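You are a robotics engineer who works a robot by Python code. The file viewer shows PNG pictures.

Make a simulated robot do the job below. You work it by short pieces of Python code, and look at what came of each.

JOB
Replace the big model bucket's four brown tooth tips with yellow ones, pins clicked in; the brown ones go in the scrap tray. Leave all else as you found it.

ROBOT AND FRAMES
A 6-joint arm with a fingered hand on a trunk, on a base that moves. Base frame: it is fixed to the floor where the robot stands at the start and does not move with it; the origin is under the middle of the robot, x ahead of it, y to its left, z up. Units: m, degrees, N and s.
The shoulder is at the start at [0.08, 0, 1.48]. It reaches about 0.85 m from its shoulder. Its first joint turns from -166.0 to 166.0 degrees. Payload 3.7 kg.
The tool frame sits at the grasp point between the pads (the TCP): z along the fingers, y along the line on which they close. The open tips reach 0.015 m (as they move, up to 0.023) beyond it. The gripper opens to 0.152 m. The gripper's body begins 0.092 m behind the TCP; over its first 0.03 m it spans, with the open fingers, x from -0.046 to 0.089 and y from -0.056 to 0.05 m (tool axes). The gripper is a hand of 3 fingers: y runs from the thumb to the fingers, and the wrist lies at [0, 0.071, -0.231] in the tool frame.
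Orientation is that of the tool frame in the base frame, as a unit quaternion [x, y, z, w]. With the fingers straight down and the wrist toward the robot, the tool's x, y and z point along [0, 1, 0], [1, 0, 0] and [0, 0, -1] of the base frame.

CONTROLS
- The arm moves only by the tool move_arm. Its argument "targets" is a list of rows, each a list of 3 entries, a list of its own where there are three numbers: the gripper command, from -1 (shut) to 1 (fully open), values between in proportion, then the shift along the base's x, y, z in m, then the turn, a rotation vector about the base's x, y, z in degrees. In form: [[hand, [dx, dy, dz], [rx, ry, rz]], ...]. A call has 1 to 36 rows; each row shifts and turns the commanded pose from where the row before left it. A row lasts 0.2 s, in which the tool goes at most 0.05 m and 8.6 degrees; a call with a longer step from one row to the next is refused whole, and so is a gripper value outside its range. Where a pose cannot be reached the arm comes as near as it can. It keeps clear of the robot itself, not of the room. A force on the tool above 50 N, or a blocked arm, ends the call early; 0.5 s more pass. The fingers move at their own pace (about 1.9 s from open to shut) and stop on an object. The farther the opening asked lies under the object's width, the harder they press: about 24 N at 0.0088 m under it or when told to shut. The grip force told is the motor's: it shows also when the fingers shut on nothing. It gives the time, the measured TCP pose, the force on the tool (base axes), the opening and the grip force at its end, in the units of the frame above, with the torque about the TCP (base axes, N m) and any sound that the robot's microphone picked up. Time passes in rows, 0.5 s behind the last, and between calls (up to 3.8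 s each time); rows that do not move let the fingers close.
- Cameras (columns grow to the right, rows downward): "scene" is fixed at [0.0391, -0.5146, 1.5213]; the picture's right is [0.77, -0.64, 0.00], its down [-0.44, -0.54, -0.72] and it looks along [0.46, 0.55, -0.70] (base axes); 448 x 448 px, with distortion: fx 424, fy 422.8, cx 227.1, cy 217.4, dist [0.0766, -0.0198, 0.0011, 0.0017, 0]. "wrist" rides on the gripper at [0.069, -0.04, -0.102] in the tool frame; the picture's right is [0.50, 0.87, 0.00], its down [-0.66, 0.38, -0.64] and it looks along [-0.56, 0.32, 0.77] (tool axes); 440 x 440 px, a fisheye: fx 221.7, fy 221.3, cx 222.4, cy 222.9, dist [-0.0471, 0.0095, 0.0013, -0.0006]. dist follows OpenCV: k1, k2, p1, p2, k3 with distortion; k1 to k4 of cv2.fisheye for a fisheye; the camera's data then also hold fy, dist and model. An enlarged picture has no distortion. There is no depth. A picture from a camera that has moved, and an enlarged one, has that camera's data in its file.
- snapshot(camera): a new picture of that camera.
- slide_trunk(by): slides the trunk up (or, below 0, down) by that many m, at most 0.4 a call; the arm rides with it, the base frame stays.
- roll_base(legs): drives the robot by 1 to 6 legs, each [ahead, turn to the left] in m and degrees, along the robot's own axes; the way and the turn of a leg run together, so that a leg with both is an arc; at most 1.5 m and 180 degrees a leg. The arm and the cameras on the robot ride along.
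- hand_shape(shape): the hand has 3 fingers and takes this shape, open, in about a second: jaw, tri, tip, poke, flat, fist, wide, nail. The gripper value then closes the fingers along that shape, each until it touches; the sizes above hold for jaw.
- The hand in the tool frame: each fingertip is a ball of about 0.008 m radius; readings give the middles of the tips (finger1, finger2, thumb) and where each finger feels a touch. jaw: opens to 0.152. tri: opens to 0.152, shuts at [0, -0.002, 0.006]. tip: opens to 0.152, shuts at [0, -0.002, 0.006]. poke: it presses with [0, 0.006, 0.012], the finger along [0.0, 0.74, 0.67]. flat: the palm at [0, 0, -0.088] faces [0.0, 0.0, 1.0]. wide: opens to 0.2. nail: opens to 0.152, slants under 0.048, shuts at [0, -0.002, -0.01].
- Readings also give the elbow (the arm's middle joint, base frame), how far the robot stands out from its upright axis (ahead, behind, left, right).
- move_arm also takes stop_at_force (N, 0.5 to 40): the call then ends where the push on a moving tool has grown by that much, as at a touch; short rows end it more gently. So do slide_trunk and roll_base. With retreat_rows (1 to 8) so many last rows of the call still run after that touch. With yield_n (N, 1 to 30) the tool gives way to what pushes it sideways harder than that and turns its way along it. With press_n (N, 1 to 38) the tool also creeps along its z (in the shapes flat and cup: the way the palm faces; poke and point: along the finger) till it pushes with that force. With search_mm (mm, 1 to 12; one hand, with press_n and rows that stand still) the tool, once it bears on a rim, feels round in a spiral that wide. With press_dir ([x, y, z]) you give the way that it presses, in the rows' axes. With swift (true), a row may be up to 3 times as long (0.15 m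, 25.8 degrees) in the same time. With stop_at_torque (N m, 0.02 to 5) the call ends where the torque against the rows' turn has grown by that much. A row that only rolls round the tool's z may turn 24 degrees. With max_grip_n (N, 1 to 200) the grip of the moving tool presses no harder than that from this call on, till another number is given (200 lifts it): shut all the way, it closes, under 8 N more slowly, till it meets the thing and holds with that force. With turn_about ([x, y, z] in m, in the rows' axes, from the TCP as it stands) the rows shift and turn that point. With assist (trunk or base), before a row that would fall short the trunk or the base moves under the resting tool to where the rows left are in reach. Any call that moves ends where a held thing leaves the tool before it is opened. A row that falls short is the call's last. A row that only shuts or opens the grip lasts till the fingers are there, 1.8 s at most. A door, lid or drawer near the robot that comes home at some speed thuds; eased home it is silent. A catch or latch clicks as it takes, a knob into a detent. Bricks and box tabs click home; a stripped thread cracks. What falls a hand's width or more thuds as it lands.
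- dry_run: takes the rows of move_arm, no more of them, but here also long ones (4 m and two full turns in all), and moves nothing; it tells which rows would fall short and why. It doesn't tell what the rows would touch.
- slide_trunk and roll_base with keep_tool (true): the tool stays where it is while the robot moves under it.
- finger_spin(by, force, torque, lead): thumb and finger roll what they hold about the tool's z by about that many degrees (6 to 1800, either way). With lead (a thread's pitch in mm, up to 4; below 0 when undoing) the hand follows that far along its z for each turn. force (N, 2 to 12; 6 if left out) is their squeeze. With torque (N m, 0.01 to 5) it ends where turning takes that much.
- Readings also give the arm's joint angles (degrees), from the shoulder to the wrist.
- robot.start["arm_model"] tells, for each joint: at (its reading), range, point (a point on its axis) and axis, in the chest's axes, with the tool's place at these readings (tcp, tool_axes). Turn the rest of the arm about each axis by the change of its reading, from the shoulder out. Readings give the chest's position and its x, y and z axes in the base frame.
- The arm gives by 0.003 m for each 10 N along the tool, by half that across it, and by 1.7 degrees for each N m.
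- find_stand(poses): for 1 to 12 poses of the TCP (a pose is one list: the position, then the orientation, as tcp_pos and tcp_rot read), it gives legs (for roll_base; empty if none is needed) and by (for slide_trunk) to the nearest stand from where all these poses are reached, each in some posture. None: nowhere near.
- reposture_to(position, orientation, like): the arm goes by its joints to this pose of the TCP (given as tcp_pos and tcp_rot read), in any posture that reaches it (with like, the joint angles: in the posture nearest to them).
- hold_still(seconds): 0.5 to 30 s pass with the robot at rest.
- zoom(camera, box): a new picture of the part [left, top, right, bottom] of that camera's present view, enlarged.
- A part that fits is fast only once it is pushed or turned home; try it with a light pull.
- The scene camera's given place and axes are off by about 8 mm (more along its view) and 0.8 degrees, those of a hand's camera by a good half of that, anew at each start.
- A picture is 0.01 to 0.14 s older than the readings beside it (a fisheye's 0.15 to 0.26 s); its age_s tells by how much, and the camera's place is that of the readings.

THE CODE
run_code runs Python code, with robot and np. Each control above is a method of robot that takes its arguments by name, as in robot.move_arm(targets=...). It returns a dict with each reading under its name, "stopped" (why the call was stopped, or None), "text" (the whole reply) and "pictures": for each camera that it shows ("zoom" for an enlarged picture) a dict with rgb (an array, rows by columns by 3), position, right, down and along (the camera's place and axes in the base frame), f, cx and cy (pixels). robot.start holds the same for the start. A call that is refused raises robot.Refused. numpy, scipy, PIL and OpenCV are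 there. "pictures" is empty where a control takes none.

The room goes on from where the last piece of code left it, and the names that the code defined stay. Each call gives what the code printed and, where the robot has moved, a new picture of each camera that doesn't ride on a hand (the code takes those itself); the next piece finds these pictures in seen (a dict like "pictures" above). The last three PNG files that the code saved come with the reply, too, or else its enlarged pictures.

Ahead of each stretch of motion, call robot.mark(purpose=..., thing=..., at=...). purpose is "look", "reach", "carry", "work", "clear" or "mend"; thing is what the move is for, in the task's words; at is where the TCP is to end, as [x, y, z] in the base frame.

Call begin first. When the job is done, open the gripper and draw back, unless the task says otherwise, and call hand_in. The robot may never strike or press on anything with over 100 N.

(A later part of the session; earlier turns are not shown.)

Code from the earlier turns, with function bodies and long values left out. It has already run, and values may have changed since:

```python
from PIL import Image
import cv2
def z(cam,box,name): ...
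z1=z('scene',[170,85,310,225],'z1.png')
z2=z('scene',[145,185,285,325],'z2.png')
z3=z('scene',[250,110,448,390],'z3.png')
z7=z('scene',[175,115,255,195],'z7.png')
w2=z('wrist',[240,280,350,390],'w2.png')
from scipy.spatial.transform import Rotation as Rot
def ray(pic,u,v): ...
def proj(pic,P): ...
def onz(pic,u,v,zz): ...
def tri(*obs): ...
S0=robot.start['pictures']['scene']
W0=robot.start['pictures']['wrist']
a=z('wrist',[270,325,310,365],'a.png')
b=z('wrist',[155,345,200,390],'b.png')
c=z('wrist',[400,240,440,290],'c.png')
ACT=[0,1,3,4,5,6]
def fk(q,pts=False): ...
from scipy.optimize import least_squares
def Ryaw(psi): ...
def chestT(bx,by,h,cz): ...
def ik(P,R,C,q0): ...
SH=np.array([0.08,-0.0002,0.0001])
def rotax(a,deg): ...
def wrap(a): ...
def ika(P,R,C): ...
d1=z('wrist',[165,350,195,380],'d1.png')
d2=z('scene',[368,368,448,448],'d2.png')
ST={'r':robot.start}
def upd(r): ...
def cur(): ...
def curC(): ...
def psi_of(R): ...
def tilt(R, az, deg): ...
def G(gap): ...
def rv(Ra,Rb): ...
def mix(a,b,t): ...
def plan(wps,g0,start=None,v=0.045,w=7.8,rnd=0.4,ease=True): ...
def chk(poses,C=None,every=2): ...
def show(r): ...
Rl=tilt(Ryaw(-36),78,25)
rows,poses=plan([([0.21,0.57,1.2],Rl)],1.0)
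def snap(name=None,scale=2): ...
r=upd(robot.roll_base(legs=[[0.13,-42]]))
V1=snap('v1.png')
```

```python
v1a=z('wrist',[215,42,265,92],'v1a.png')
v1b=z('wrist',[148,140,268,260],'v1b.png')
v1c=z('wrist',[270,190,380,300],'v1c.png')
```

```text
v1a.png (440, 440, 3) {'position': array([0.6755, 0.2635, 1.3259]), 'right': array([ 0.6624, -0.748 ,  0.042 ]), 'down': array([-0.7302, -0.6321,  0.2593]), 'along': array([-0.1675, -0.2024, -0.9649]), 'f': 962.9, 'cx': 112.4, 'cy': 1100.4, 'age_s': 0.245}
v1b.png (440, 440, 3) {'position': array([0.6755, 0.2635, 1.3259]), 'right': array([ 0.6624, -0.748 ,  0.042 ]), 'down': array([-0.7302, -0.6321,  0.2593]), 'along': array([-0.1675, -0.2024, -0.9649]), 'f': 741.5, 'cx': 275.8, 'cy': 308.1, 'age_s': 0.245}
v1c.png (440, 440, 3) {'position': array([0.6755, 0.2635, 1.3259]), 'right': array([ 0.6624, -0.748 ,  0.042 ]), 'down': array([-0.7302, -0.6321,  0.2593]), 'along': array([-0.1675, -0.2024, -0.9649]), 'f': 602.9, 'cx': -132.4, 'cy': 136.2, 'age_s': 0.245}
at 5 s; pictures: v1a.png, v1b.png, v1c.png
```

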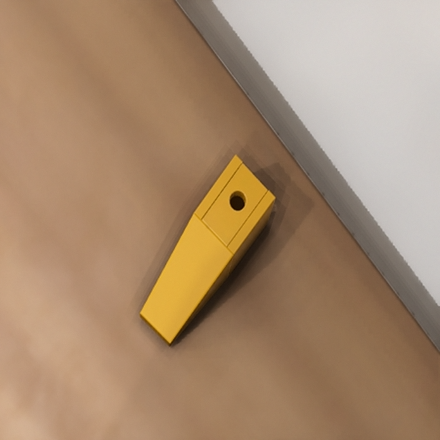

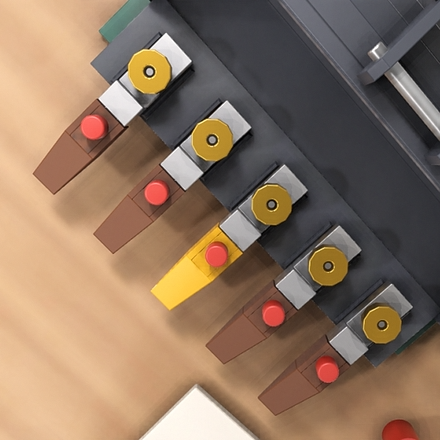

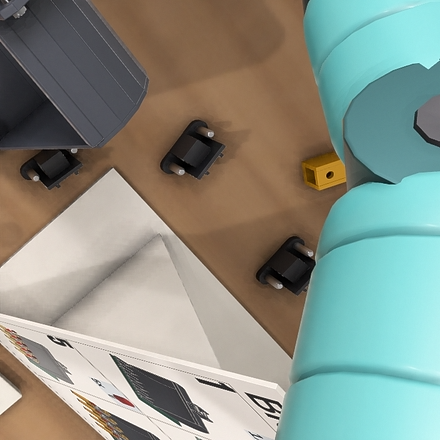

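```python
robot.mark(purpose='look',thing='spare yellow tips behind the board',at=[0.77,-0.04,1.2])
r=upd(robot.roll_base(legs=[[0.07,-22]]));show(r)
V2=snap('v2.png')
```

```text
{'stopped': None, 'time_s': 6.9, 'tcp_pos': [0.7655, -0.0388, 1.1976], 'contact_force': [-0.3, -0.2, 0.3], 'ft_torque': [0.0, -0.01, 0.01], 'finger_gap': 0.1521, 'finger_force': 0.0, 'joint angles': [-69.0, 40.8, 0.0, 91.7, 41.9, -92.9, 114.3], 'robot x, y, heading': [0.1613, -0.1, -64.1], 'chest position': [0.1618, -0.0977, 1.48]} psi -98.21
fingertips: [[0.0729, 0.0418, 0.0057], [-0.0727, 0.0416, 0.0058], [0.0, -0.0842, 0.0055]]
at 7 s; pictures: scene, v2.png
```

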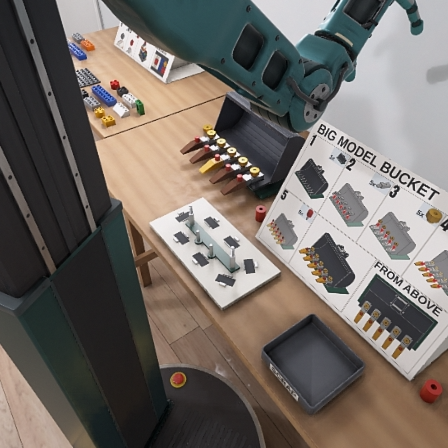

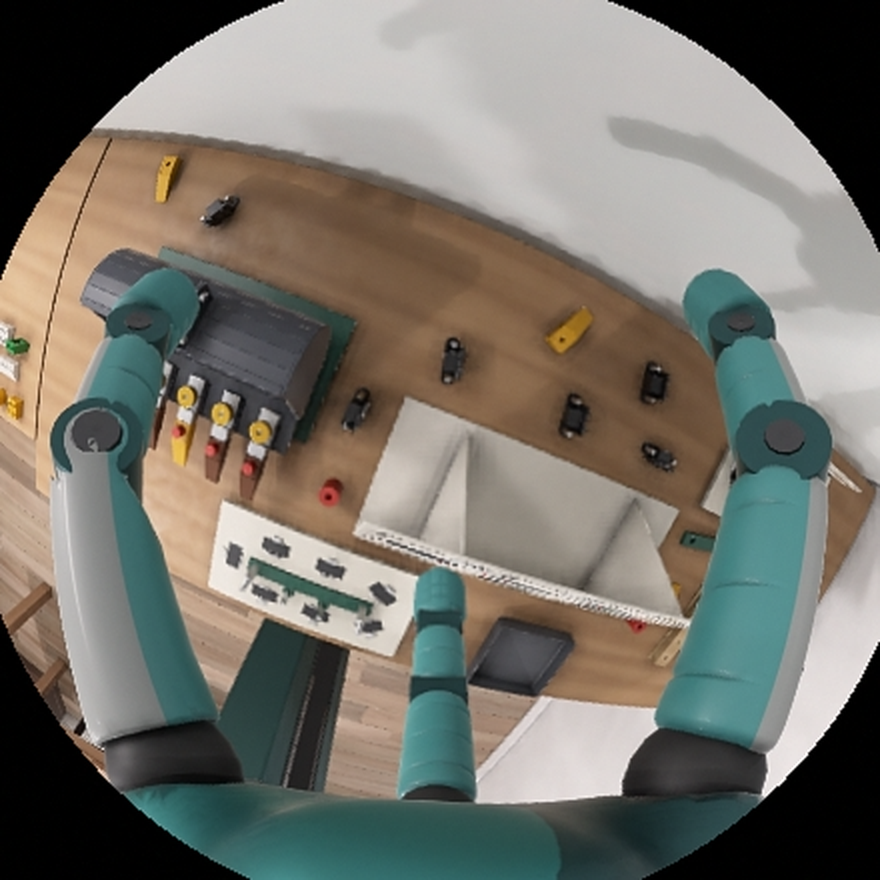

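```python
v2a=z('wrist',[62,68,106,112],'v2a.png')
v2b=z('wrist',[262,142,308,188],'v2b.png')
v2c=z('wrist',[305,250,395,340],'v2c.png')
```

```text
v2a.png (440, 440, 3) {'position': array([ 0.7934, -0.0233,  1.325 ]), 'right': array([ 0.3283, -0.9435,  0.0459]), 'down': array([-0.9159, -0.306 ,  0.2596]), 'along': array([-0.2308, -0.1272, -0.9647]), 'f': 755.4, 'cx': 941.5, 'cy': 914.8, 'age_s': 0.222}
v2b.png (440, 440, 3) {'position': array([ 0.7934, -0.0233,  1.325 ]), 'right': array([ 0.3283, -0.9435,  0.0459]), 'down': array([-0.9159, -0.306 ,  0.2596]), 'along': array([-0.2308, -0.1272, -0.9647]), 'f': 1641.4, 'cx': -286.2, 'cy': 689.3, 'age_s': 0.222}
v2c.png (440, 440, 3) {'position': array([ 0.7934, -0.0233,  1.325 ]), 'right': array([ 0.3283, -0.9435,  0.0459]), 'down': array([-0.9159, -0.306 ,  0.2596]), 'along': array([-0.2308, -0.1272, -0.9647]), 'f': 532.2, 'cx': -210.9, 'cy': -36.0, 'age_s': 0.222}
at 7 s; pictures: v2a.png, v2b.png, v2c.png
```

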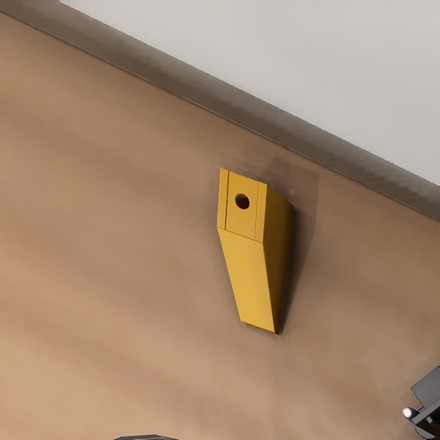

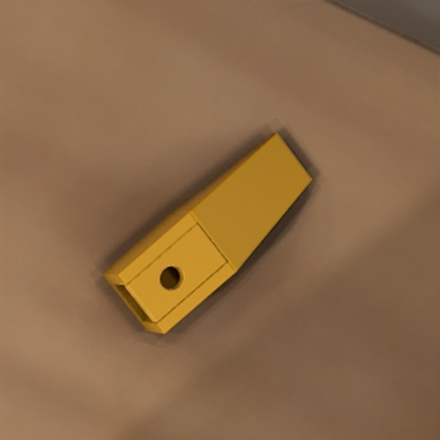

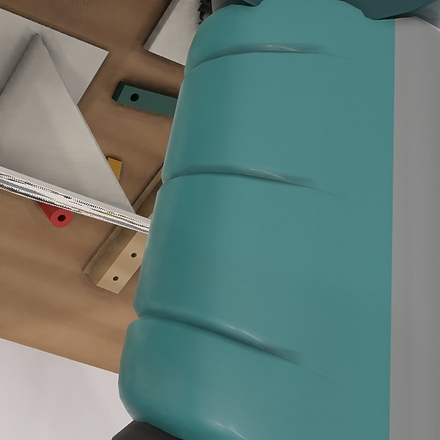

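```python
v2d=z('wrist',[70,175,150,255],'v2d.png')
v2e=z('wrist',[380,200,440,310],'v2e.png')
```

```text
v2d.png (440, 440, 3) {'position': array([ 0.7934, -0.0233,  1.325 ]), 'right': array([ 0.3283, -0.9435,  0.0459]), 'down': array([-0.9159, -0.306 ,  0.2596]), 'along': array([-0.2308, -0.1272, -0.9647]), 'f': 836.9, 'cx': 724.8, 'cy': 258.6, 'age_s': 0.222}
v2e.png (440, 440, 3) {'position': array([ 0.7934, -0.0233,  1.325 ]), 'right': array([ 0.3283, -0.9435,  0.0459]), 'down': array([-0.9159, -0.306 ,  0.2596]), 'along': array([-0.2308, -0.1272, -0.9647]), 'f': 464.1, 'cx': -415.3, 'cy': 88.6, 'age_s': 0.222}
at 7 s; pictures: v2d.png, v2e.png
```

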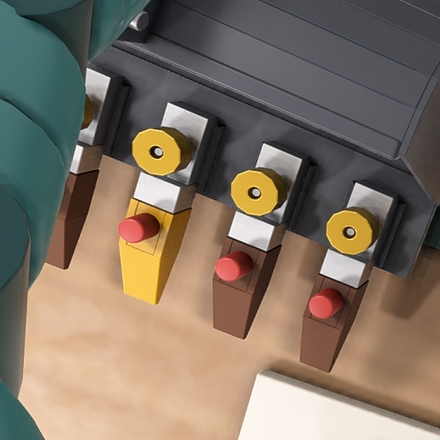

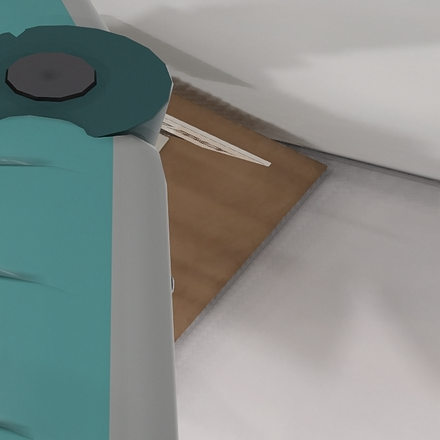

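```python
OBS={}
def ob(name,*l):
    OBS.setdefault(name,[]).extend(l)
def is_scene(pic): return np.allclose(pic['position'],S0['position'],atol=1e-4)
CAL={'w':np.zeros(6),'s':np.zeros(6)}
def cal(pic,d=None):
    d=CAL['s' if is_scene(pic) else 'w'] if d is None else d
    R=np.array([pic['right'],pic['down'],pic['along']]).T
    U,_,Vt=np.linalg.svd(R);R=U@Vt
    q=dict(pic);q['position']=np.array(pic['position'])+R@d[:3];R2=R@Rot.from_rotvec(d[3:]).as_matrix()
    q['right'],q['down'],q['along']=R2.T;return q
ob('pin1',(z7,124,122),(v1b,93,127));ob('pin2',(z7,179,172),(v1b,156,193))
ob('pin3',(z7,237,225),(v1b,216,255),(v2d,133,227),(w2,285,106))
ob('pin4',(z7,297,280),(v1b,274,315),(v2d,229,267),(w2,228,129))
ob('pin5',(z7,362,339),(v1b,328,372),(v2d,323,304),(a,271,95))
ob('nut1',(z7,203,98),(v1b,149,72));ob('nut2',(z7,259,145),(v1b,212,140))
ob('nut3',(z7,318,196),(v1b,272,205),(v2d,156,151));ob('nut4',(z7,380,250),(v1b,328,266),(v2d,253,191))
ob('nut5',(z1,271,272),(v1b,382,325),(v2d,349,230),(a,366,122))
ob('Ahole',(v1a,237,201),(v2a,242,201),(c,222,268))
ob('Bhole',(v1c,329,174),(v2b,171,277),(a,177,280))
ob('Apt1',(v1a,140,315),(v2a,241,321));ob('Apt2',(v1a,171,344),(v2a,274,333))
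ob('Abk1',(v1a,236,154),(v2a,220,168));ob('Abk2',(v1a,276,197),(v2a,266,184))
ob('Amid1',(v1a,193,214),(v2a,217,227));ob('Amid2',(v1a,233,255),(v2a,263,242))
ob('roll',(z1,291,396),(a,19,73),(V2,329/2-.25,495/2-.25))
ob('roll2',(d2,368,105),(v2c,61,218),(d1,191,187))
ob('rack1',(v2c,115,278),(b,92,157));ob('rack2',(v2c,134,255),(b,138,165),(d1,55,200))
ob('plate1',(z2,186,41),(v1b,196,384),(v2d,258,373),(w2,130,42))
ob('t3a',(v1b,150,291),(v2d,126,296),(z7,134,306));ob('t3b',(v1b,171,311),(v2d,156,305),(z7,155,323))
ob('boardfoot',(v1c,113,168),(V2,406/2-.25,397/2-.25),(a,183,99))
def BA(verbose=True):
    names=list(OBS);X0=np.array([tri(*[(cal(p),u,v) for p,u,v in OBS[n]])[0] for n in names])
    pics={}
    for n in names:
        for p,u,v in OBS[n]: pics[id(p)]=p
    def res(x,det=False):
        dw,ds=x[:6],x[6:12];X=x[12:].reshape(-1,3)
        cp={k:cal(p,ds if is_scene(p) else dw) for k,p in pics.items()}
        out=[];dd={}
        for n,P in zip(names,X):
            for p,u,v in OBS[n]:
                q=cp[id(p)];e=proj(q,P)-[u,v];dist=np.linalg.norm(P-q['position'])
                fe=q['f']
                if q.get('model') is None:
                    cc=(P-q['position'])@q['along']/dist;fe=q['f']/cc**1.5
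                sig=np.hypot(1.2,fe*np.hypot(0.0004/dist,0.0012))
                out+=list(e/sig);dd.setdefault(n,[]).append(round(float(np.linalg.norm(e)/fe*dist*1000),1))
        out+=list(dw[:3]/0.003)+list(dw[3:]/0.006)+list(ds[:3]/0.006)+list(ds[3:]/0.01)
        return dd if det else np.array(out)
    r=least_squares(res,np.r_[CAL['w'],CAL['s'],X0.ravel()],x_scale=0.001,loss='soft_l1',max_nfev=30)
    CAL['w']=r.x[:6];CAL['s']=r.x[6:12];X=dict(zip(names,r.x[12:].reshape(-1,3)))
    cov=np.linalg.inv(r.jac.T@r.jac);sd=np.sqrt(np.diag(cov))
    print('w',CAL['w'][:3]*1000,np.degrees(CAL['w'][3:]),'sd',sd[:3]*1000,np.degrees(sd[3:6]));print('s',CAL['s'][:3]*1000,np.degrees(CAL['s'][3:]))
    if verbose:
        dd=res(r.x,True)
        for n in names: print(n,X[n],dd[n])
    return X
X=BA()
```

```text
code16:45: RuntimeWarning: invalid value encountered in scalar power
  cc=(P-q['position'])@q['along']/dist;fe=q['f']/cc**1.5
w [ 1.3603  0.5563 17.5247] [-0.2445 -0.0427 -0.4132] sd [2.1315 2.5033 3.9302] [0.1535 0.087  0.1533]
s [-1.3774 -3.6633 13.6516] [ 0.2537 -0.3813 -0.3331]
pin1 [0.6057 0.3156 0.8688] [0.3, 0.1]
pin2 [0.6006 0.2649 0.8687] [0.0, 0.0]
pin3 [0.5962 0.2147 0.8666] [1.0, 1.0, 0.6, 0.4]
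pin4 [0.5909 0.1634 0.8674] [1.1, 0.7, 0.7, 0.7]
pin5 [0.5859 0.1123 0.8677] [0.9, 0.7, 1.1, 0.2]
nut1 [0.6502 0.3111 0.8667] [0.1, 0.0]
nut2 [0.6454 0.2602 0.8675] [0.0, 0.0]
nut3 [0.6408 0.2095 0.8678] [0.5, 0.5, 0.5]
nut4 [0.636  0.1593 0.8677] [0.7, 0.7, 0.8]
nut5 [0.6311 0.1085 0.8662] [0.7, 1.5, 0.8, 0.2]
Ahole [0.914  0.3789 0.818 ] [0.6, 0.6, 0.5]
Bhole [ 0.8311 -0.1764  0.8197] [1.1, 0.3, 0.3]
Apt1 [0.8607 0.384  0.8058] [0.0, 0.1]
Apt2 [0.8614 0.3661 0.8069] [0.3, 0.5]
Abk1 [0.924  0.3891 0.8208] [0.5, 0.8]
Abk2 [0.9247 0.3663 0.8215] [0.3, 0.4]
Amid1 [0.8973 0.3883 0.8201] [0.1, 0.2]
Amid2 [0.8986 0.3659 0.82  ] [0.0, 0.0]
roll [0.5716 0.0177 0.8339] [0.2, 0.2, 2.5]
roll2 [ 0.5003 -0.4674  0.8353] [0.4, 1.0, 0.9]
rack1 [ 0.4362 -0.5792  0.8226] [0.3, 0.2]
rack2 [ 0.4722 -0.5847  0.8224] [0.4, 0.3, 0.1]
plate1 [0.5045 0.1581 0.8106] [0.8, 0.6, 0.8, 0.3]
t3a [0.5438 0.2274 0.8387] [0.6, 0.7, 0.7]
t3b [0.5434 0.2094 0.8401] [0.4, 0.4, 0.3]
boardfoot [ 0.7073 -0.0332  0.8028] [1.3, 1.9, 0.6]
at 7 s; pictures: none, as the robot has not moved
```

```python
def drawpts(pic,pts,name,rad=None,scale=2,col=(255,0,0),lines=None):
    im=cv2.resize(pic['rgb'],None,fx=scale,fy=scale,interpolation=cv2.INTER_CUBIC).copy()
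    f=lambda P:tuple(np.round(((proj(pic,P)+.5)*scale-.5)*16).astype(int))
    for P in pts:
        cv2.circle(im,f(P),32,col,-1,cv2.LINE_AA,4)
        if rad:
            d=np.array(P)-pic['position'];d/=np.linalg.norm(d);e1=np.cross(d,[1,0.1,0]);e1/=np.linalg.norm(e1);e2=np.cross(d,e1)
            for t in np.linspace(0,6.283,40): cv2.circle(im,f(P+rad*(np.cos(t)*e1+np.sin(t)*e2)),12,col,-1,cv2.LINE_AA,4)
    for A_,B_ in (lines or []): cv2.line(im,f(A_),f(B_),col,1,cv2.LINE_AA,4)
    if name: Image.fromarray(im).save(name)
    return im
P,R=cur();tips=[P+R@np.array(t) for t in ST['r']['fingertips']]
f1=z('wrist',[55,125,115,185],'f1.png');f2=z('wrist',[330,125,390,185],'f2.png');f3=z('wrist',[195,275,245,325],'f3.png')
ims=[]
for pic,t in((f1,tips[0]),(f2,tips[1]),(f3,tips[2])):
    t=min(tips,key=lambda t:np.linalg.norm(proj(pic,t)-220))
    im=drawpts(pic,[t],None,0.008,1);q=cal(pic);q['rgb']=im
    ims.append(drawpts(q,[t],None,0.008,1,(0,0,255)))
Image.fromarray(np.hstack(ims)).save('f.png')
import os
for n in('f1.png','f2.png','f3.png'): os.remove(n)
```

```text
f1.png (440, 440, 3) {'position': array([ 0.7934, -0.0233,  1.325 ]), 'right': array([ 0.3283, -0.9435,  0.0459]), 'down': array([-0.9159, -0.306 ,  0.2596]), 'along': array([-0.2308, -0.1272, -0.9647]), 'f': 791.9, 'cx': 867.2, 'cy': 549.3, 'age_s': 0.222}
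f2.png (440, 440, 3) {'position': array([ 0.7934, -0.0233,  1.325 ]), 'right': array([ 0.3283, -0.9435,  0.0459]), 'down': array([-0.9159, -0.306 ,  0.2596]), 'along': array([-0.2308, -0.1272, -0.9647]), 'f': 790.2, 'cx': -427.7, 'cy': 548.9, 'age_s': 0.222}
f3.png (440, 440, 3) {'position': array([ 0.7934, -0.0233,  1.325 ]), 'right': array([ 0.3283, -0.9435,  0.0459]), 'down': array([-0.9159, -0.306 ,  0.2596]), 'along': array([-0.2308, -0.1272, -0.9647]), 'f': 1641.4, 'cx': 239.8, 'cy': -393.2, 'age_s': 0.222}
at 7 s; pictures: f.png
```

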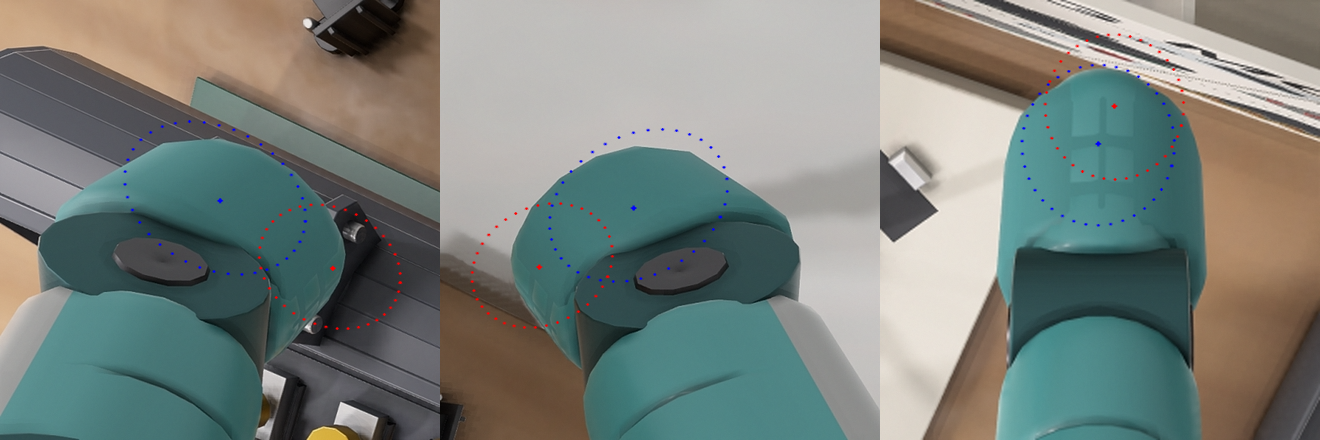

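```python
def T(*o): return tri(*[(cal(p),u,v) for p,u,v in o])
def Z(p,u,v,zz): return onz(cal(p),u,v,zz)
h=lambda u:u/2-.25
print('board TL',T((S0,318,119),(v1c,277,384)), T((z3,221,13),(v1c,277,384)))
print('board BL',T((z2,356,176),(V1,h(512),h(566))),'BR',Z(d2,240,75,.8))
print('back edge',Z(v1a,175,0,.8),Z(v1a,440,350,.8),Z(v2b,330,0,.8),Z(v2e,328,166,.8))
print('front edge',Z(S0,92,173,.8),Z(S0,326,447,.8),Z(v2c,0,335,.8),Z(v2e,175,343,.8))
print('board2 top',[Z(v2e,270,164,zz) for zz in(.95,1.0,1.05)],'foot',Z(v2c,143,48,.8))
print('lip R',T((z1,381,168),(V1,h(600),h(453))),'lip L',T((z1,182,22),(V1,h(401),h(222))))
print('hanger',T((z1,312,86),(V1,h(548),h(352))),T((z1,352,84),(V1,h(580),h(322))))
print('base plate',Z(V2,h(358),h(320),.805),Z(V2,h(163),h(248),.805),Z(V2,h(306),h(443),.805))
print('C corner',Z(v2c,122,160,.81),'green',Z(v2c,135,97,.81))
print('tray',[Z(S0,u,v,.835) for u,v in((314,314),(364,367),(312,409),(262,350))], T((S0,312,409),(V2,h(535),h(694))),T((S0,262,350),(V2,h(470),h(680))))
print('shafts',T((z2,146,65),(V1,h(392),h(588))),Z(z2,279,199,.87))
print('B',[Z(v2b,u,v,zz) for u,v,zz in((171,277,.82),(277,134,.806),(312,180,.806),(122,283,.82),(163,333,.82),(193,213,.82),(238,268,.82))])
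print('blacks',[Z(V2,h(u),h(v),.81)[:2] for u,v in((220,210),(357,410),(453,360),(574,415),(655,382),(660,457))])
print('nut',T((z7,182,66),(V1,h(349),h(227))))
```

```text
board TL (array([ 0.6674, -0.0307,  1.0611]), [0.0014, 0.0014]) (array([ 0.6665, -0.027 ,  1.063 ]), [0.0027, 0.0027])
board BL (array([ 0.5178, -0.0285,  0.8014]), [0.0001, 0.0001]) BR [ 0.5018 -0.4362  0.8   ]
back edge [0.9556 0.45   0.8   ] [0.9465 0.2756 0.8   ] [ 0.9209 -0.1952  0.8   ] [ 0.8783 -1.0359  0.8   ]
front edge [0.3391 0.4387 0.8   ] [ 0.3109 -0.4165  0.8   ] [ 0.2969 -0.5061  0.8   ] [ 0.5833 -1.0228  0.8   ]
board2 top [array([ 0.8357, -0.683 ,  0.95  ]), array([ 0.8292, -0.5914,  1.    ]), array([ 0.8227, -0.4999,  1.05  ])] foot [ 0.7002 -0.4841  0.8   ]
lip R (array([0.6987, 0.0717, 0.9502]), [0.0027, 0.0027]) lip L (array([0.7253, 0.3346, 0.9535]), [0.0002, 0.0002])
hanger (array([0.7255, 0.1748, 0.963 ]), [0.0014, 0.0014]) (array([0.7655, 0.1695, 0.9526]), [0.0013, 0.0013])
base plate [0.7744 0.0496 0.805 ] [0.7996 0.3424 0.805 ] [0.6161 0.0665 0.805 ]
C corner [ 0.5745 -0.5208  0.81  ] green [ 0.6486 -0.4956  0.81  ]
tray [array([ 0.4524, -0.2584,  0.835 ]), array([ 0.4404, -0.3795,  0.835 ]), array([ 0.3219, -0.3722,  0.835 ]), array([ 0.3282, -0.2515,  0.835 ])] (array([ 0.3257, -0.3694,  0.8243]), [0.0009, 0.0009]) (array([ 0.3336, -0.2493,  0.8244]), [0.002, 0.002])
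shafts (array([0.4269, 0.0972, 0.8726]), [0.0009, 0.0009]) [ 0.4209 -0.0583  0.87  ]
B [array([ 0.8313, -0.1765,  0.82  ]), array([ 0.8805, -0.194 ,  0.806 ]), array([ 0.8723, -0.2094,  0.806 ]), array([ 0.8248, -0.1635,  0.82  ]), array([ 0.8158, -0.1807,  0.82  ]), array([ 0.8499, -0.1753,  0.82  ]), array([ 0.8402, -0.1941,  0.82  ])]
blacks [array([0.8615, 0.2688]), array([0.6757, 0.0177]), array([ 0.7655, -0.0676]), array([ 0.7546, -0.2263]), array([ 0.8331, -0.3157]), array([ 0.7461, -0.3674])]
nut (array([0.7046, 0.4039, 0.8192]), [0.0009, 0.0009])
at 7 s; pictures: none, as the robot has not moved
```

```python
def linefit(obs,x0):
    # horizontal line x=a+b*y at height z
    def res(p):
        A_=np.array([p[0],0,p[2]]);d=np.array([p[1],1,0]);out=[]
        for pic,u,v in obs:
            o,r=ray(cal(pic),u,v);n=np.cross(d,r);out.append((o-A_)@n/np.linalg.norm(n))
        return out
    r=least_squares(res,x0);return r.x,r.fun
print('band top',linefit([(v1a,211,0),(v1a,440,307),(v2a,60,0),(v2a,440,205),(v2b,380,0),(v2b,440,28),(a,45,361),(a,385,250),(c,440,197),(c,123,297)],[.95,.04,.8]))
print('table edge',linefit([(v1a,175,0),(v1a,440,350),(v2a,0,12),(v2a,440,224),(v2b,330,0),(v2b,440,53),(a,45,348),(a,380,238),(c,440,184),(c,123,290)],[.95,.04,.8]))
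for u,v in((328,158),(440,180),(270,140)):
    o,d=ray(cal(v2e),u,v);print([o+d*(yy-o[1])/d[1] for yy in(-1.04,-1.06,-1.1)])
```

```text
band top (array([0.9376, 0.0604, 0.8043]), array([ 0.0005, -0.0004, -0.0036,  0.0033,  0.0003, -0.0001, -0.0025, -0.001 ,  0.0014,  0.0022]))
table edge (array([0.9305, 0.0509, 0.8015]), array([-0.0012, -0.0011,  0.0005,  0.0011,  0.0001,  0.0002, -0.0004, -0.0003,  0.001 ,  0.0002]))
[array([ 0.8884, -1.04  ,  0.7936]), array([ 0.8903, -1.06  ,  0.7834]), array([ 0.8943, -1.1   ,  0.7631])]
[array([ 0.8957, -1.04  ,  0.8704]), array([ 0.8978, -1.06  ,  0.8617]), array([ 0.902 , -1.1   ,  0.8444])]
[array([ 0.8925, -1.04  ,  0.7403]), array([ 0.8945, -1.06  ,  0.7291]), array([ 0.8986, -1.1   ,  0.7067])]
at 7 s; pictures: none, as the robot has not moved
```

```python
from scipy.spatial import cKDTree
def quad(A_,B_,C_,D_,st=0.012):
    A_,B_,C_,D_=map(np.array,(A_,B_,C_,D_));n=max(2,int(max(np.linalg.norm(B_-A_),np.linalg.norm(C_-D_))/st)+1);m=max(2,int(max(np.linalg.norm(D_-A_),np.linalg.norm(C_-B_))/st)+1)
    s,t=np.meshgrid(np.linspace(0,1,n),np.linspace(0,1,m));s=s.ravel()[:,None];t=t.ravel()[:,None]
    return (A_*(1-s)+B_*s)*(1-t)+(D_*(1-s)+C_*s)*t
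OB={}
OB['board']=np.vstack([quad([.518,-.028,.8],[.5,-.438,.8],[.649,-.44,1.062],[.667,-.03,1.062]),quad([.55,-.11,.8],[.69,-.11,.8],[.63,-.11,.99],[.63,-.11,.99]),quad([.55,-.37,.8],[.68,-.37,.8],[.62,-.37,.99],[.62,-.37,.99])])
ub=np.array([np.cos(np.radians(-5.6)),np.sin(np.radians(-5.6)),0]);vb=np.array([-ub[1],ub[0],0])
BR=np.array([.6987,.0717,0]);prof=[(-.065,.835),(0,.952),(.03,.955),(.06,.935),(.08,.89),(.075,.83)]
bk=[]
for (x1,z1_),(x2,z2_) in zip(prof[1:-1],prof[2:]):
    bk.append(quad(BR+ub*x1+[0,0,z1_],BR+ub*x2+[0,0,z2_],BR+ub*x2+vb*.265+[0,0,z2_],BR+ub*x1+vb*.265+[0,0,z1_],.008))
for s in(0,.265): bk.append(quad(BR+vb*s+ub*-.065+[0,0,.835],BR+vb*s+[0,0,.952],BR+vb*s+ub*.06+[0,0,.935],BR+vb*s+ub*.075+[0,0,.83],.008))
bk.append(quad(BR+vb*.1+ub*.005+[0,0,.975],BR+vb*.1+ub*.065+[0,0,.965],BR+vb*.165+ub*.065+[0,0,.965],BR+vb*.165+ub*.005+[0,0,.975],.008))
OB['bucket']=np.vstack(bk)
OB['wall']=quad([.938+.051*.8,.8,.8],[.938-.051*1.05,-1.05,.8],[.938-.051*1.05,-1.05,1.5],[.938+.051*.8,.8,1.5],.01)
OB['stand']=np.vstack([np.array([[x,y,zz] for zz in np.arange(.81,.875,.008)]) for x,y in((.427,.097),(.421,-.058),(.405,.045),(.402,-.005))])
OB['board2']=quad([.70,-.484,.8],[.68,-.9,.8],[.83,-.9,1.06],[.85,-.484,1.06])
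OB['small']=np.array([[.5716,.0177,.834],[.5,-.467,.835],[.7046,.404,.82],[.8615,.269,.83],[.7655,-.068,.83],[.7546,-.226,.83],[.833,-.316,.83]])
TREE={k:cKDTree(v) for k,v in OB.items()}
def seg(A_,B_,r1,r2,n=6): return [(np.array(A_)*(1-t)+np.array(B_)*t,r1*(1-t)+r2*t) for t in np.linspace(0,1,n)]
def body(P,R,g,C,q=None):
    rt=0.008+(g+1)/2*0.076;S=[]
    for an in(30,150,270):
        e=np.array([np.cos(np.radians(an)),np.sin(np.radians(an)),0]);rk=0.04+0.5*rt
        S+=[('finger',p,r_) for p,r_ in seg(e*rt+[0,0,.006],e*rk+[0,0,-.04],.009,.012,4)+seg(e*rk+[0,0,-.04],e*.04+[0,0,-.09],.012,.014,4)]
    S+=[('palm',p,r_) for p,r_ in seg([0,0,-.11],[0,.01,-.15],.052,.05,3)+seg([0,.01,-.15],[0,.071,-.23],.05,.06,4)]+[('cam',np.array([.069,-.04,-.105]),.023)]
    S=[(n,P+R@p,r_) for n,p,r_ in S]
    if q is not None:
        _,pp=fk(q,True);w=lambda p:C[:3,:3]@p+C[:3,3]
        S+=[('fore',p,r_) for p,r_ in seg(w(pp[3]),w(pp[5]),.065,.055,7)]+[('upper',p,r_) for p,r_ in seg(w(SH),w(pp[3]),.065,.065,7)]
    return S
def clear(P,R,g,C,q=None):
    S=body(np.array(P),R,g,C,q);pts=np.array([s[1] for s in S]);rr=np.array([s[2] for s in S]);out=[]
    for k,t in TREE.items():
        d=t.query(pts)[0]-rr;i=d.argmin();out.append((round(float(d[i]),3),k,S[i][0]))
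    return sorted(out)[:2]
def chk(poses,C=None,every=2):
    C=curC() if C is None else C
    for i,p in enumerate(poses):
        if i%every and i!=len(poses)-1: continue
        s,D=ika(p[0],p[1],C);s=[x for x in s if x[1][5]<0 and x[1][3]>13]
        print(i,np.round(p[0],3),'psi',round(psi_of(p[1])),'D',round(D,3),(round(s[0][0]),np.round(s[0][1][ACT]).astype(int).tolist()) if s else 'OUT',clear(p[0],p[1],p[2],C,s[0][1] if s else None))
RB=Ryaw(-95.6)
rows,poses=plan([([0.575,0.165,1.10],RB,G(0.05))],1.0)
chk(poses,every=1)
C=curC();C[2,3]=1.36
chk([([0.575,0.165,0.98],RB,G(.05)),([.591,.163,.87],RB,G(.03)),([.578,.165,.846],RB,G(.05)),([.588,.266,.846],RB,G(.05))],C,1)
```

```text
0 [ 0.752 -0.024  1.19 ] psi -98 D 0.468 (21, [-71, 39, 93, 41, -94, 116]) [(0.085, 'board', 'finger'), (0.113, 'wall', 'finger')]
1 [0.726 0.003 1.178] psi -98 D 0.462 (20, [-75, 38, 95, 38, -95, 120]) [(0.076, 'board', 'finger'), (0.144, 'wall', 'finger')]
2 [0.701 0.03  1.165] psi -98 D 0.458 (19, [-79, 36, 97, 36, -96, 124]) [(0.08, 'board', 'finger'), (0.174, 'wall', 'cam')]
3 [0.676 0.057 1.152] psi -97 D 0.456 (18, [-83, 35, 97, 34, -97, 128]) [(0.096, 'board', 'finger'), (0.177, 'bucket', 'finger')]
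4 [0.651 0.084 1.139] psi -97 D 0.458 (18, [-87, 34, 96, 33, -97, 131]) [(0.106, 'board', 'finger'), (0.165, 'bucket', 'finger')]
5 [0.625 0.111 1.126] psi -97 D 0.462 (19, [-91, 34, 95, 31, -96, 135]) [(0.12, 'board', 'finger'), (0.16, 'bucket', 'finger')]
6 [0.6   0.138 1.113] psi -96 D 0.47 (20, [-96, 33, 93, 30, -95, 138]) [(0.146, 'board', 'finger'), (0.157, 'bucket', 'finger')]
7 [0.583 0.157 1.104] psi -96 D 0.477 (21, [-98, 34, 91, 29, -94, 140]) [(0.155, 'bucket', 'finger'), (0.166, 'board', 'finger')]
8 [0.575 0.165 1.1  ] psi -96 D 0.48 (21, [-100, 34, 90, 29, -94, 141]) [(0.156, 'bucket', 'finger'), (0.174, 'board', 'finger')]
0 [0.575 0.165 0.98 ] psi -96 D 0.48 (21, [-100, 34, 90, 29, -94, 141]) [(0.093, 'bucket', 'finger'), (0.151, 'board', 'finger')]
1 [0.591 0.163 0.87 ] psi -96 D 0.535 (40, [-98, 31, 70, 31, -75, 129]) [(0.029, 'bucket', 'cam'), (0.092, 'board', 'palm')]
2 [0.578 0.165 0.846] psi -96 D 0.539 (44, [-99, 29, 69, 31, -71, 128]) [(0.037, 'bucket', 'cam'), (0.093, 'board', 'palm')]
3 [0.588 0.266 0.846] psi -96 D 0.601 (27, [-108, 49, 29, 33, -51, 124]) [(0.037, 'bucket', 'cam'), (0.141, 'small', 'finger')]
at 7 s; pictures: none, as the robot has not moved
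```

```python
def zz_(P,half,name=None,base=None):
    # zoom of the wrist camera around a world point
    r=ST['r'];Pt,Rt=cur()
    c=proj(cal(wristpic(Pt,Rt)),P)
    x0=int(np.clip(round(c[0]-half),0,440-2*half));y0=int(np.clip(round(c[1]-half),0,440-2*half))
    pic=robot.zoom(camera='wrist',box=[x0,y0,x0+2*half,y0+2*half])['pictures']['zoom']
    pic['tcp']=(Pt,Rt)
    if name: Image.fromarray(pic['rgb']).resize((880,880),Image.LANCZOS).save(name)
    return pic
_P0=np.array(robot.start['tcp_pos']);_R0=Rot.from_quat(robot.start['tcp_rot']).as_matrix()
CP=_R0.T@(W0['position']-_P0);CR=_R0.T@np.array([W0['right'],W0['down'],W0['along']]).T
print(CP,CR.T)
def wristpic(P,R):
    q={k:v for k,v in W0.items() if k!='rgb'};q['position']=P+R@CP;q['right'],q['down'],q['along']=(R@CR).T;return q
robot.mark(purpose='reach',thing='pin of the fourth tooth',at=[0.591,0.163,0.87])
r=upd(robot.move_arm(targets=rows));show(r)
V3=snap();v3a=zz_([.61,.21,.86],62,'v3a.png')
r=upd(robot.slide_trunk(by=-0.13));show(r)
V4=snap('v4.png');v4a=zz_([.61,.19,.86],75,'v4a.png')
```

```text
[ 0.0696 -0.0404 -0.1019] [[ 0.5011  0.8654 -0.001 ]
 [-0.6638  0.3835 -0.6421]
 [-0.5553  0.3225  0.7666]]
{'stopped': None, 'time_s': 9.2, 'tcp_pos': [0.5754, 0.1631, 1.1023], 'contact_force': [-0.1, 0.2, 0.5], 'ft_torque': [-0.01, 0.0, 0.02], 'finger_gap': 0.0517, 'finger_force': 0.1, 'joint angles': [-99.5, 33.8, 0.0, 90.2, 29.3, -94.3, 141.3], 'robot x, y, heading': [0.1614, -0.1001, -64.1], 'chest position': [0.1618, -0.0998, 1.4801]} psi -95.73
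fingertips: [[0.0251, 0.0133, 0.0052], [-0.0251, 0.0137, 0.0051], [0.0005, -0.0345, 0.005]] | joints allow a turn about the tool's z of: [30.0, -50.0]
{'stopped': None, 'time_s': 11.3, 'tcp_pos': [0.5754, 0.1616, 0.9732], 'contact_force': [-0.3, 0.7, 0.0], 'ft_torque': [-0.03, -0.01, -0.05], 'finger_gap': 0.0501, 'finger_force': 0.1, 'joint angles': [-99.4, 33.9, 0.0, 90.1, 29.4, -94.3, 141.2], 'robot x, y, heading': [0.1614, -0.1001, -64.1], 'chest position': [0.1611, -0.1018, 1.3504]} psi -95.62
fingertips: [[0.0276, 0.016, 0.0063], [-0.0283, 0.0159, 0.0062], [0.0002, -0.0324, 0.0055]]
at 11 s; pictures: scene, v3a.png, v4.png, v4a.png
```

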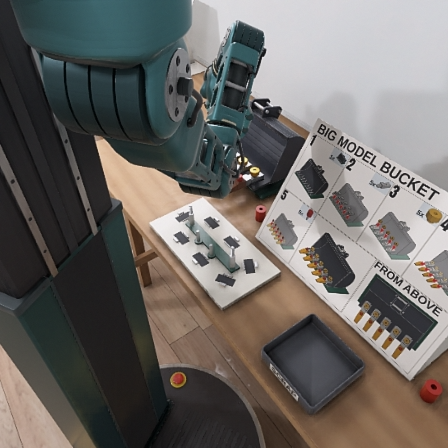

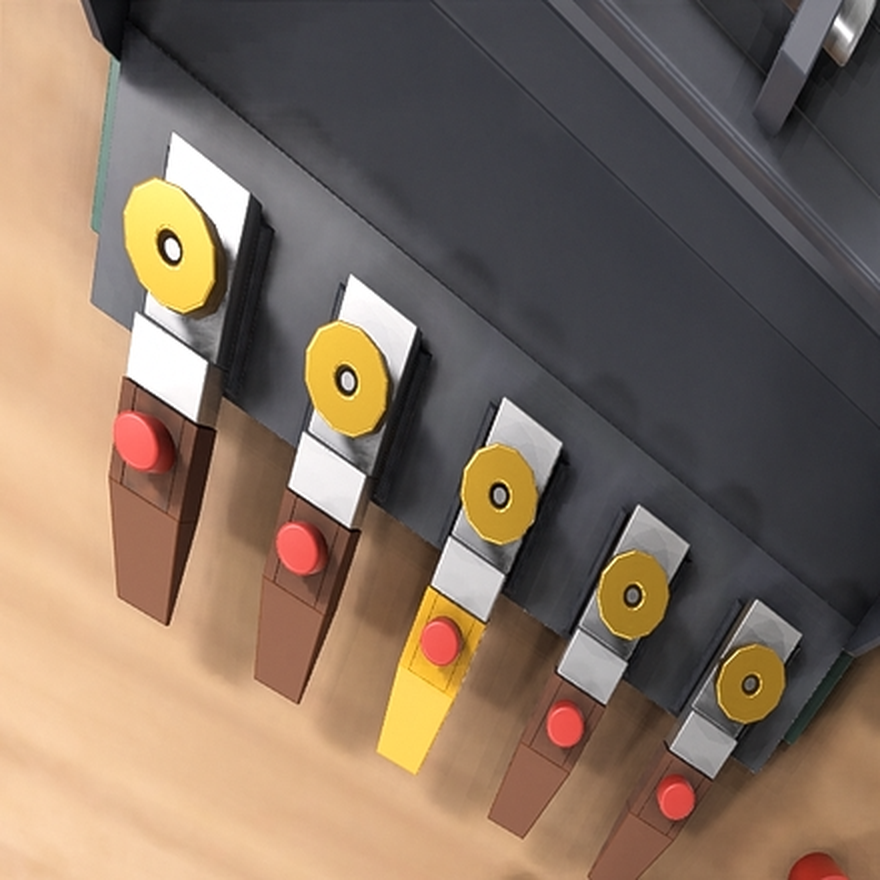

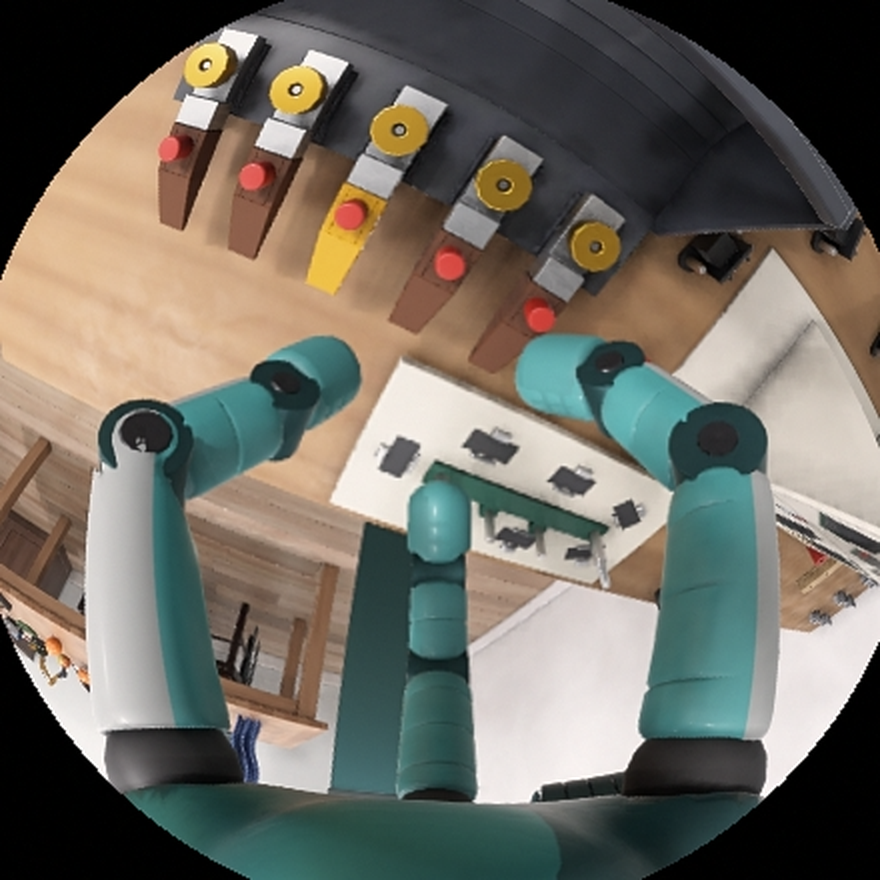

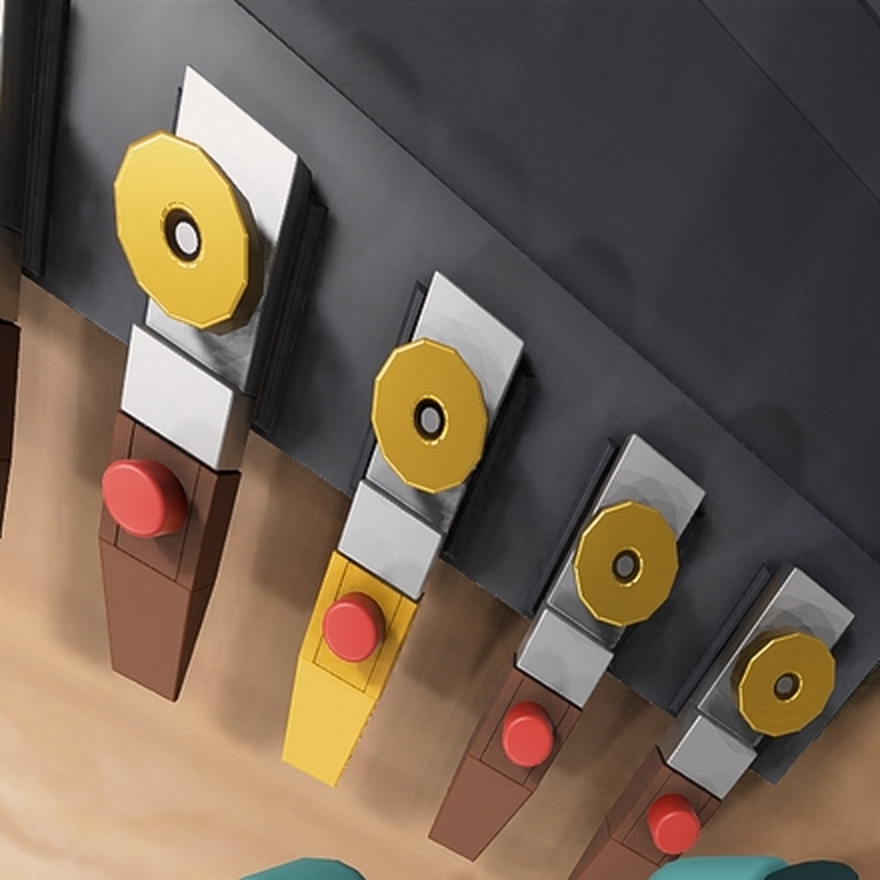

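```python
def ob8(pic,**k):
    for n,(u,v) in k.items(): ob(n,(pic,h(u),h(v)))
ob8(v3a,pin1=(137,439),pin2=(298,547),pin3=(439,641),pin4=(565,725),pin5=(677,798),nut1=(171,248),nut2=(346,380),nut3=(499,495),nut4=(633,595),nut5=(751,684),
 a2L=(350,274),a2R=(418,328),a3L=(503,397),a3R=(562,445),a4L=(638,503),a4R=(690,545),a5L=(756,599),a5R=(803,636),
 b2L=(287,487),b2R=(351,529),b3L=(430,586),b3R=(487,622),b4L=(557,672),b4R=(607,704),b5L=(668,749),b5R=(712,777),
 t2L=(254,679),t2R=(298,704),t3a=(376,752),t3b=(416,774),t4L=(487,816),t4R=(524,838))
ob8(v4a,pin2=(135,497),pin3=(351,628),pin4=(528,737),pin5=(676,827),nut2=(184,235),nut3=(429,418),nut4=(627,566),nut5=(788,686),
 a2L=(188,66),a2R=(300,157),a3L=(436,270),a3R=(524,343),a4L=(634,433),a4R=(705,492),a5L=(795,565),a5R=(854,615),
 b2L=(120,409),b2R=(217,471),b3L=(337,549),b3R=(417,599),b4L=(517,666),b4R=(582,707),b5L=(666,762),b5R=(721,797),
 t2L=(112,669),t2R=(175,702),t3a=(281,760),t3b=(334,787),t4L=(428,837),t4R=(474,861))
ob8(V4,plate1=(403,357),boardfoot=(774,249),pin1=(172,148),nut1=(205,64))
for n,uv in dict(a3L=(284,164),a3R=(307,186),a4L=(339,225),a4R=(360,246),a2L=(227,100),a2R=(251,123),b3L=(219,223),b3R=(244,248),b4L=(276,285),b4R=(299,308),b2L=(161,160),b2R=(186,185)).items(): ob(n,(v1b,*uv))
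for n,uv in dict(a3L=(168,101),a3R=(209,118),a4L=(265,141),a4R=(302,157),a5L=(356,181),a5R=(393,197),b3L=(135,197),b3R=(175,213),b4L=(228,235),b4R=(266,251),b5L=(320,274),b5R=(357,289)).items(): ob(n,(v2d,*uv))
def vkey(p): return tuple(np.round(p['position'],4))
VS={vkey(W0):0.002,vkey(V1):0.002,vkey(V2):0.0015}
VD={}
def calv(pic,d=None,dv=None):
    q=cal(pic,d)
    if dv is None: dv=VD.get(vkey(pic))
    if dv is not None:
        Rv=Rot.from_rotvec(dv[3:]).as_matrix();q['position']=q['position']+dv[:3]
        for k in('right','down','along'): q[k]=Rv@q[k]
    return q
from scipy.sparse import lil_matrix
def BA(verbose=True,names=None):
    names=names or [n for n in OBS if len(OBS[n])>1];X0=np.array([tri(*[(cal(p),u,v) for p,u,v in OBS[n]])[0] for n in names])
    pics={id(p):p for n in names for p,u,v in OBS[n]}
    views=sorted({vkey(p) for p in pics.values() if not is_scene(p)});nv=len(views);vi={k:i for i,k in enumerate(views)}
    sc={k:is_scene(p) for k,p in pics.items()}
    SG={}
    for n,P in zip(names,X0):
        for p,u,v in OBS[n]:
            q=cal(p);dist=np.linalg.norm(P-q['position']);fe=q['f']
            if q.get('model') is None: fe=q['f']/((P-q['position'])@q['along']/dist)**1.5
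            SG[n,id(p)]=(np.hypot(0.8,fe*np.hypot(0.00015/dist,0.0005)),dist/fe*1000)
    def res(x,det=False):
        dw,ds=x[:6],x[6:12];DV=x[12:12+6*nv].reshape(-1,6);X=x[12+6*nv:].reshape(-1,3)
        cp={k:(cal(p,ds) if sc[k] else calv(p,dw,DV[vi[vkey(p)]])) for k,p in pics.items()}
        out=[];dd={}
        for n,P in zip(names,X):
            for p,u,v in OBS[n]:
                e=proj(cp[id(p)],P)-[u,v];sg,mm=SG[n,id(p)];out+=list(e/sg)
                if det: dd.setdefault(n,[]).append(round(float(np.linalg.norm(e)*mm),1))
        out+=list(dw[:3]/[.004,.004,.012])+list(dw[3:]/0.006)+list(ds[:3]/[.006,.006,.015])+list(ds[3:]/0.01)
        for k,d in zip(views,DV):
            s=VS.get(k,0.0006);out+=list(d[:3]/[s,s,0.0006])+list(d[3:]/0.002)
        return dd if det else np.array(out)
    x0=np.r_[CAL['w'],CAL['s'],np.concatenate([VD.get(k,np.zeros(6)) for k in views]),X0.ravel()]
    r=least_squares(res,x0,x_scale=0.001,loss='soft_l1',f_scale=2,max_nfev=15)
    CAL['w']=r.x[:6];CAL['s']=r.x[6:12];X=dict(zip(names,r.x[12+6*nv:].reshape(-1,3)))
    for k,d in zip(views,r.x[12:12+6*nv].reshape(-1,6)): VD[k]=d;print(np.array(k),(d[:3]*1000).round(1),np.degrees(d[3:]).round(2))
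    sd=np.sqrt(np.diag(np.linalg.inv(r.jac.T@r.jac)))
    print('w',CAL['w'][:3]*1000,np.degrees(CAL['w'][3:]),'sd',sd[:3]*1000,np.degrees(sd[3:6]));print('s',CAL['s'][:3]*1000,np.degrees(CAL['s'][3:]))
    if verbose:
        dd=res(r.x,True)
        for n in names: print(n,X[n],dd[n])
    return X
X=BA()
print(ST['r']['chest axes'])
```

```text
[0.1966 0.432  1.0456] [ 0.8 -0.2  0.1] [ 0.   -0.   -0.14]
[0.6499 0.1964 1.0759] [-0.1  0.1 -0.4] [ 0.01  0.04 -0.02]
[0.6505 0.1961 1.205 ] [ 0.2 -0.2  0.2] [-0.04 -0.05  0.21]
[0.6755 0.2635 1.3259] [-0.3  3.1 -0. ] [-0.06  0.04  0.07]
[ 0.7934 -0.0233  1.325 ] [-1.  -0.6  0.1] [ 0.09 -0.03 -0.06]
w [4.199  0.8237 7.412 ] [-0.1384 -0.0917 -0.1438] sd [1.7857 2.8301 2.82  ] [0.1342 0.1271 0.189 ]
s [-1.6436 -3.5218  4.6445] [ 0.5248 -0.3534 -0.117 ]
pin1 [0.6093 0.3193 0.874 ] [0.5, 0.5, 0.4, 1.2]
pin2 [0.604  0.2681 0.874 ] [0.1, 0.6, 0.2, 0.1]
pin3 [0.599  0.2171 0.8726] [0.7, 0.8, 0.8, 0.4, 0.3, 0.1]
pin4 [0.5936 0.1655 0.873 ] [0.8, 0.7, 0.4, 0.6, 0.2, 0.3]
pin5 [0.5884 0.114  0.8731] [0.6, 0.9, 0.7, 0.6, 0.6, 0.8]
nut1 [0.6542 0.3147 0.8726] [0.3, 0.5, 0.2, 0.5]
nut2 [0.6491 0.2633 0.873 ] [0.1, 0.4, 0.2, 0.1]
nut3 [0.644  0.2121 0.8728] [0.2, 0.6, 0.1, 0.1, 0.2]
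nut4 [0.6388 0.1608 0.873 ] [0.6, 0.4, 0.7, 0.1, 0.3]
nut5 [0.6336 0.1094 0.8721] [1.2, 0.8, 0.8, 0.4, 0.1, 0.6]
Ahole [0.9204 0.3815 0.8243] [0.1, 0.1, 0.1]
Bhole [ 0.8342 -0.1794  0.8245] [1.1, 0.2, 0.4]
Apt1 [0.8671 0.3877 0.8102] [0.1, 0.2]
Apt2 [0.8678 0.3696 0.8112] [0.2, 0.2]
Abk1 [0.9312 0.3927 0.8253] [0.3, 0.4]
Abk2 [0.9319 0.3697 0.826 ] [0.1, 0.2]
Amid1 [0.9042 0.392  0.8246] [0.1, 0.1]
Amid2 [0.9055 0.3694 0.8244] [0.2, 0.3]
roll [0.5731 0.0181 0.8391] [0.3, 0.1, 2.6]
roll2 [ 0.4982 -0.4703  0.8396] [0.1, 0.5, 0.2]
rack1 [ 0.4325 -0.5842  0.8257] [0.1, 0.0]
rack2 [ 0.4688 -0.59    0.8256] [0.1, 0.3, 0.1]
plate1 [0.5065 0.1604 0.8156] [0.7, 0.3, 1.0, 0.2, 1.3]
t3a [0.5464 0.2308 0.8435] [0.1, 1.3, 1.0, 0.6, 0.6]
t3b [0.5457 0.2128 0.8448] [0.9, 0.3, 0.6, 0.7, 0.7]
boardfoot [ 0.7103 -0.0341  0.8076] [0.7, 2.1, 0.5, 2.0]
a2L [0.6715 0.2719 0.8548] [0.2, 0.1, 0.1]
a2R [0.6703 0.2519 0.8479] [0.7, 0.2, 0.7]
a3L [0.6664 0.2208 0.854 ] [0.2, 0.1, 0.4, 0.2]
a3R [0.6643 0.1995 0.8525] [0.6, 0.3, 1.7, 0.3]
a4L [0.6614 0.1692 0.8531] [0.2, 0.1, 0.6, 0.3]
a4R [0.6593 0.1483 0.8537] [0.7, 0.5, 1.6, 0.5]
a5L [0.6561 0.1181 0.8542] [0.3, 0.2, 0.0]
a5R [0.6539 0.0966 0.8551] [0.5, 0.1, 0.3]
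b2L [0.6166 0.2785 0.8583] [0.3, 0.4, 1.7]
b2R [0.6145 0.2569 0.8569] [0.3, 0.6, 2.2]
b3L [0.611  0.2268 0.8576] [0.3, 0.1, 1.3, 0.4]
b3R [0.6095 0.2046 0.8588] [0.3, 0.2, 1.4, 0.5]
b4L [0.6063 0.1746 0.8607] [0.2, 0.1, 0.2, 0.2]
b4R [0.6045 0.1534 0.8613] [0.3, 0.3, 0.4, 0.3]
b5L [0.6006 0.1235 0.86  ] [0.4, 0.4, 0.6]
b5R [0.5988 0.1023 0.8601] [0.5, 0.3, 0.9]
t2L [0.5525 0.2824 0.8451] [0.1, 0.1]
t2R [0.5508 0.2645 0.8447] [0.2, 0.1]
t4L [0.544  0.1799 0.8489] [0.2, 0.1]
t4R [0.5415 0.1619 0.847 ] [0.1, 0.1]
[[0.4363, -0.8998, 0.0001], [0.8998, 0.4363, -0.0002], [0.0001, 0.0002, 1.0]]
at 11 s; pictures: none, as the robot has not moved
```

```python
g1=z('wrist',[120,160,190,230],'g1.png');g2=z('wrist',[250,155,320,225],'g2.png');g3=z('wrist',[185,235,255,305],'g3.png')
Image.fromarray(np.hstack([g1['rgb'],g2['rgb'],g3['rgb']])).save('g.png')
for n in('g1.png','g2.png','g3.png'): os.remove(n)
FT4=np.array(ST['r']['fingertips']);TCP4=cur()
```

```text
g1.png (440, 440, 3) {'position': array([0.6499, 0.1964, 1.0759]), 'right': array([ 0.4125, -0.911 , -0.0052]), 'down': array([-0.6965, -0.319 ,  0.6428]), 'along': array([-0.5872, -0.2615, -0.7661]), 'f': 1176.2, 'cx': 613.2, 'cy': 388.2, 'age_s': 0.235}
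g2.png (440, 440, 3) {'position': array([0.6499, 0.1964, 1.0759]), 'right': array([ 0.4125, -0.911 , -0.0052]), 'down': array([-0.6965, -0.319 ,  0.6428]), 'along': array([-0.5872, -0.2615, -0.7661]), 'f': 1187.9, 'cx': -149.2, 'cy': 418.8, 'age_s': 0.235}
g3.png (440, 440, 3) {'position': array([0.6499, 0.1964, 1.0759]), 'right': array([ 0.4125, -0.911 , -0.0052]), 'down': array([-0.6965, -0.319 ,  0.6428]), 'along': array([-0.5872, -0.2615, -0.7661]), 'f': 1289.7, 'cx': 235.1, 'cy': -70.9, 'age_s': 0.235}
at 11 s; pictures: g.png
```

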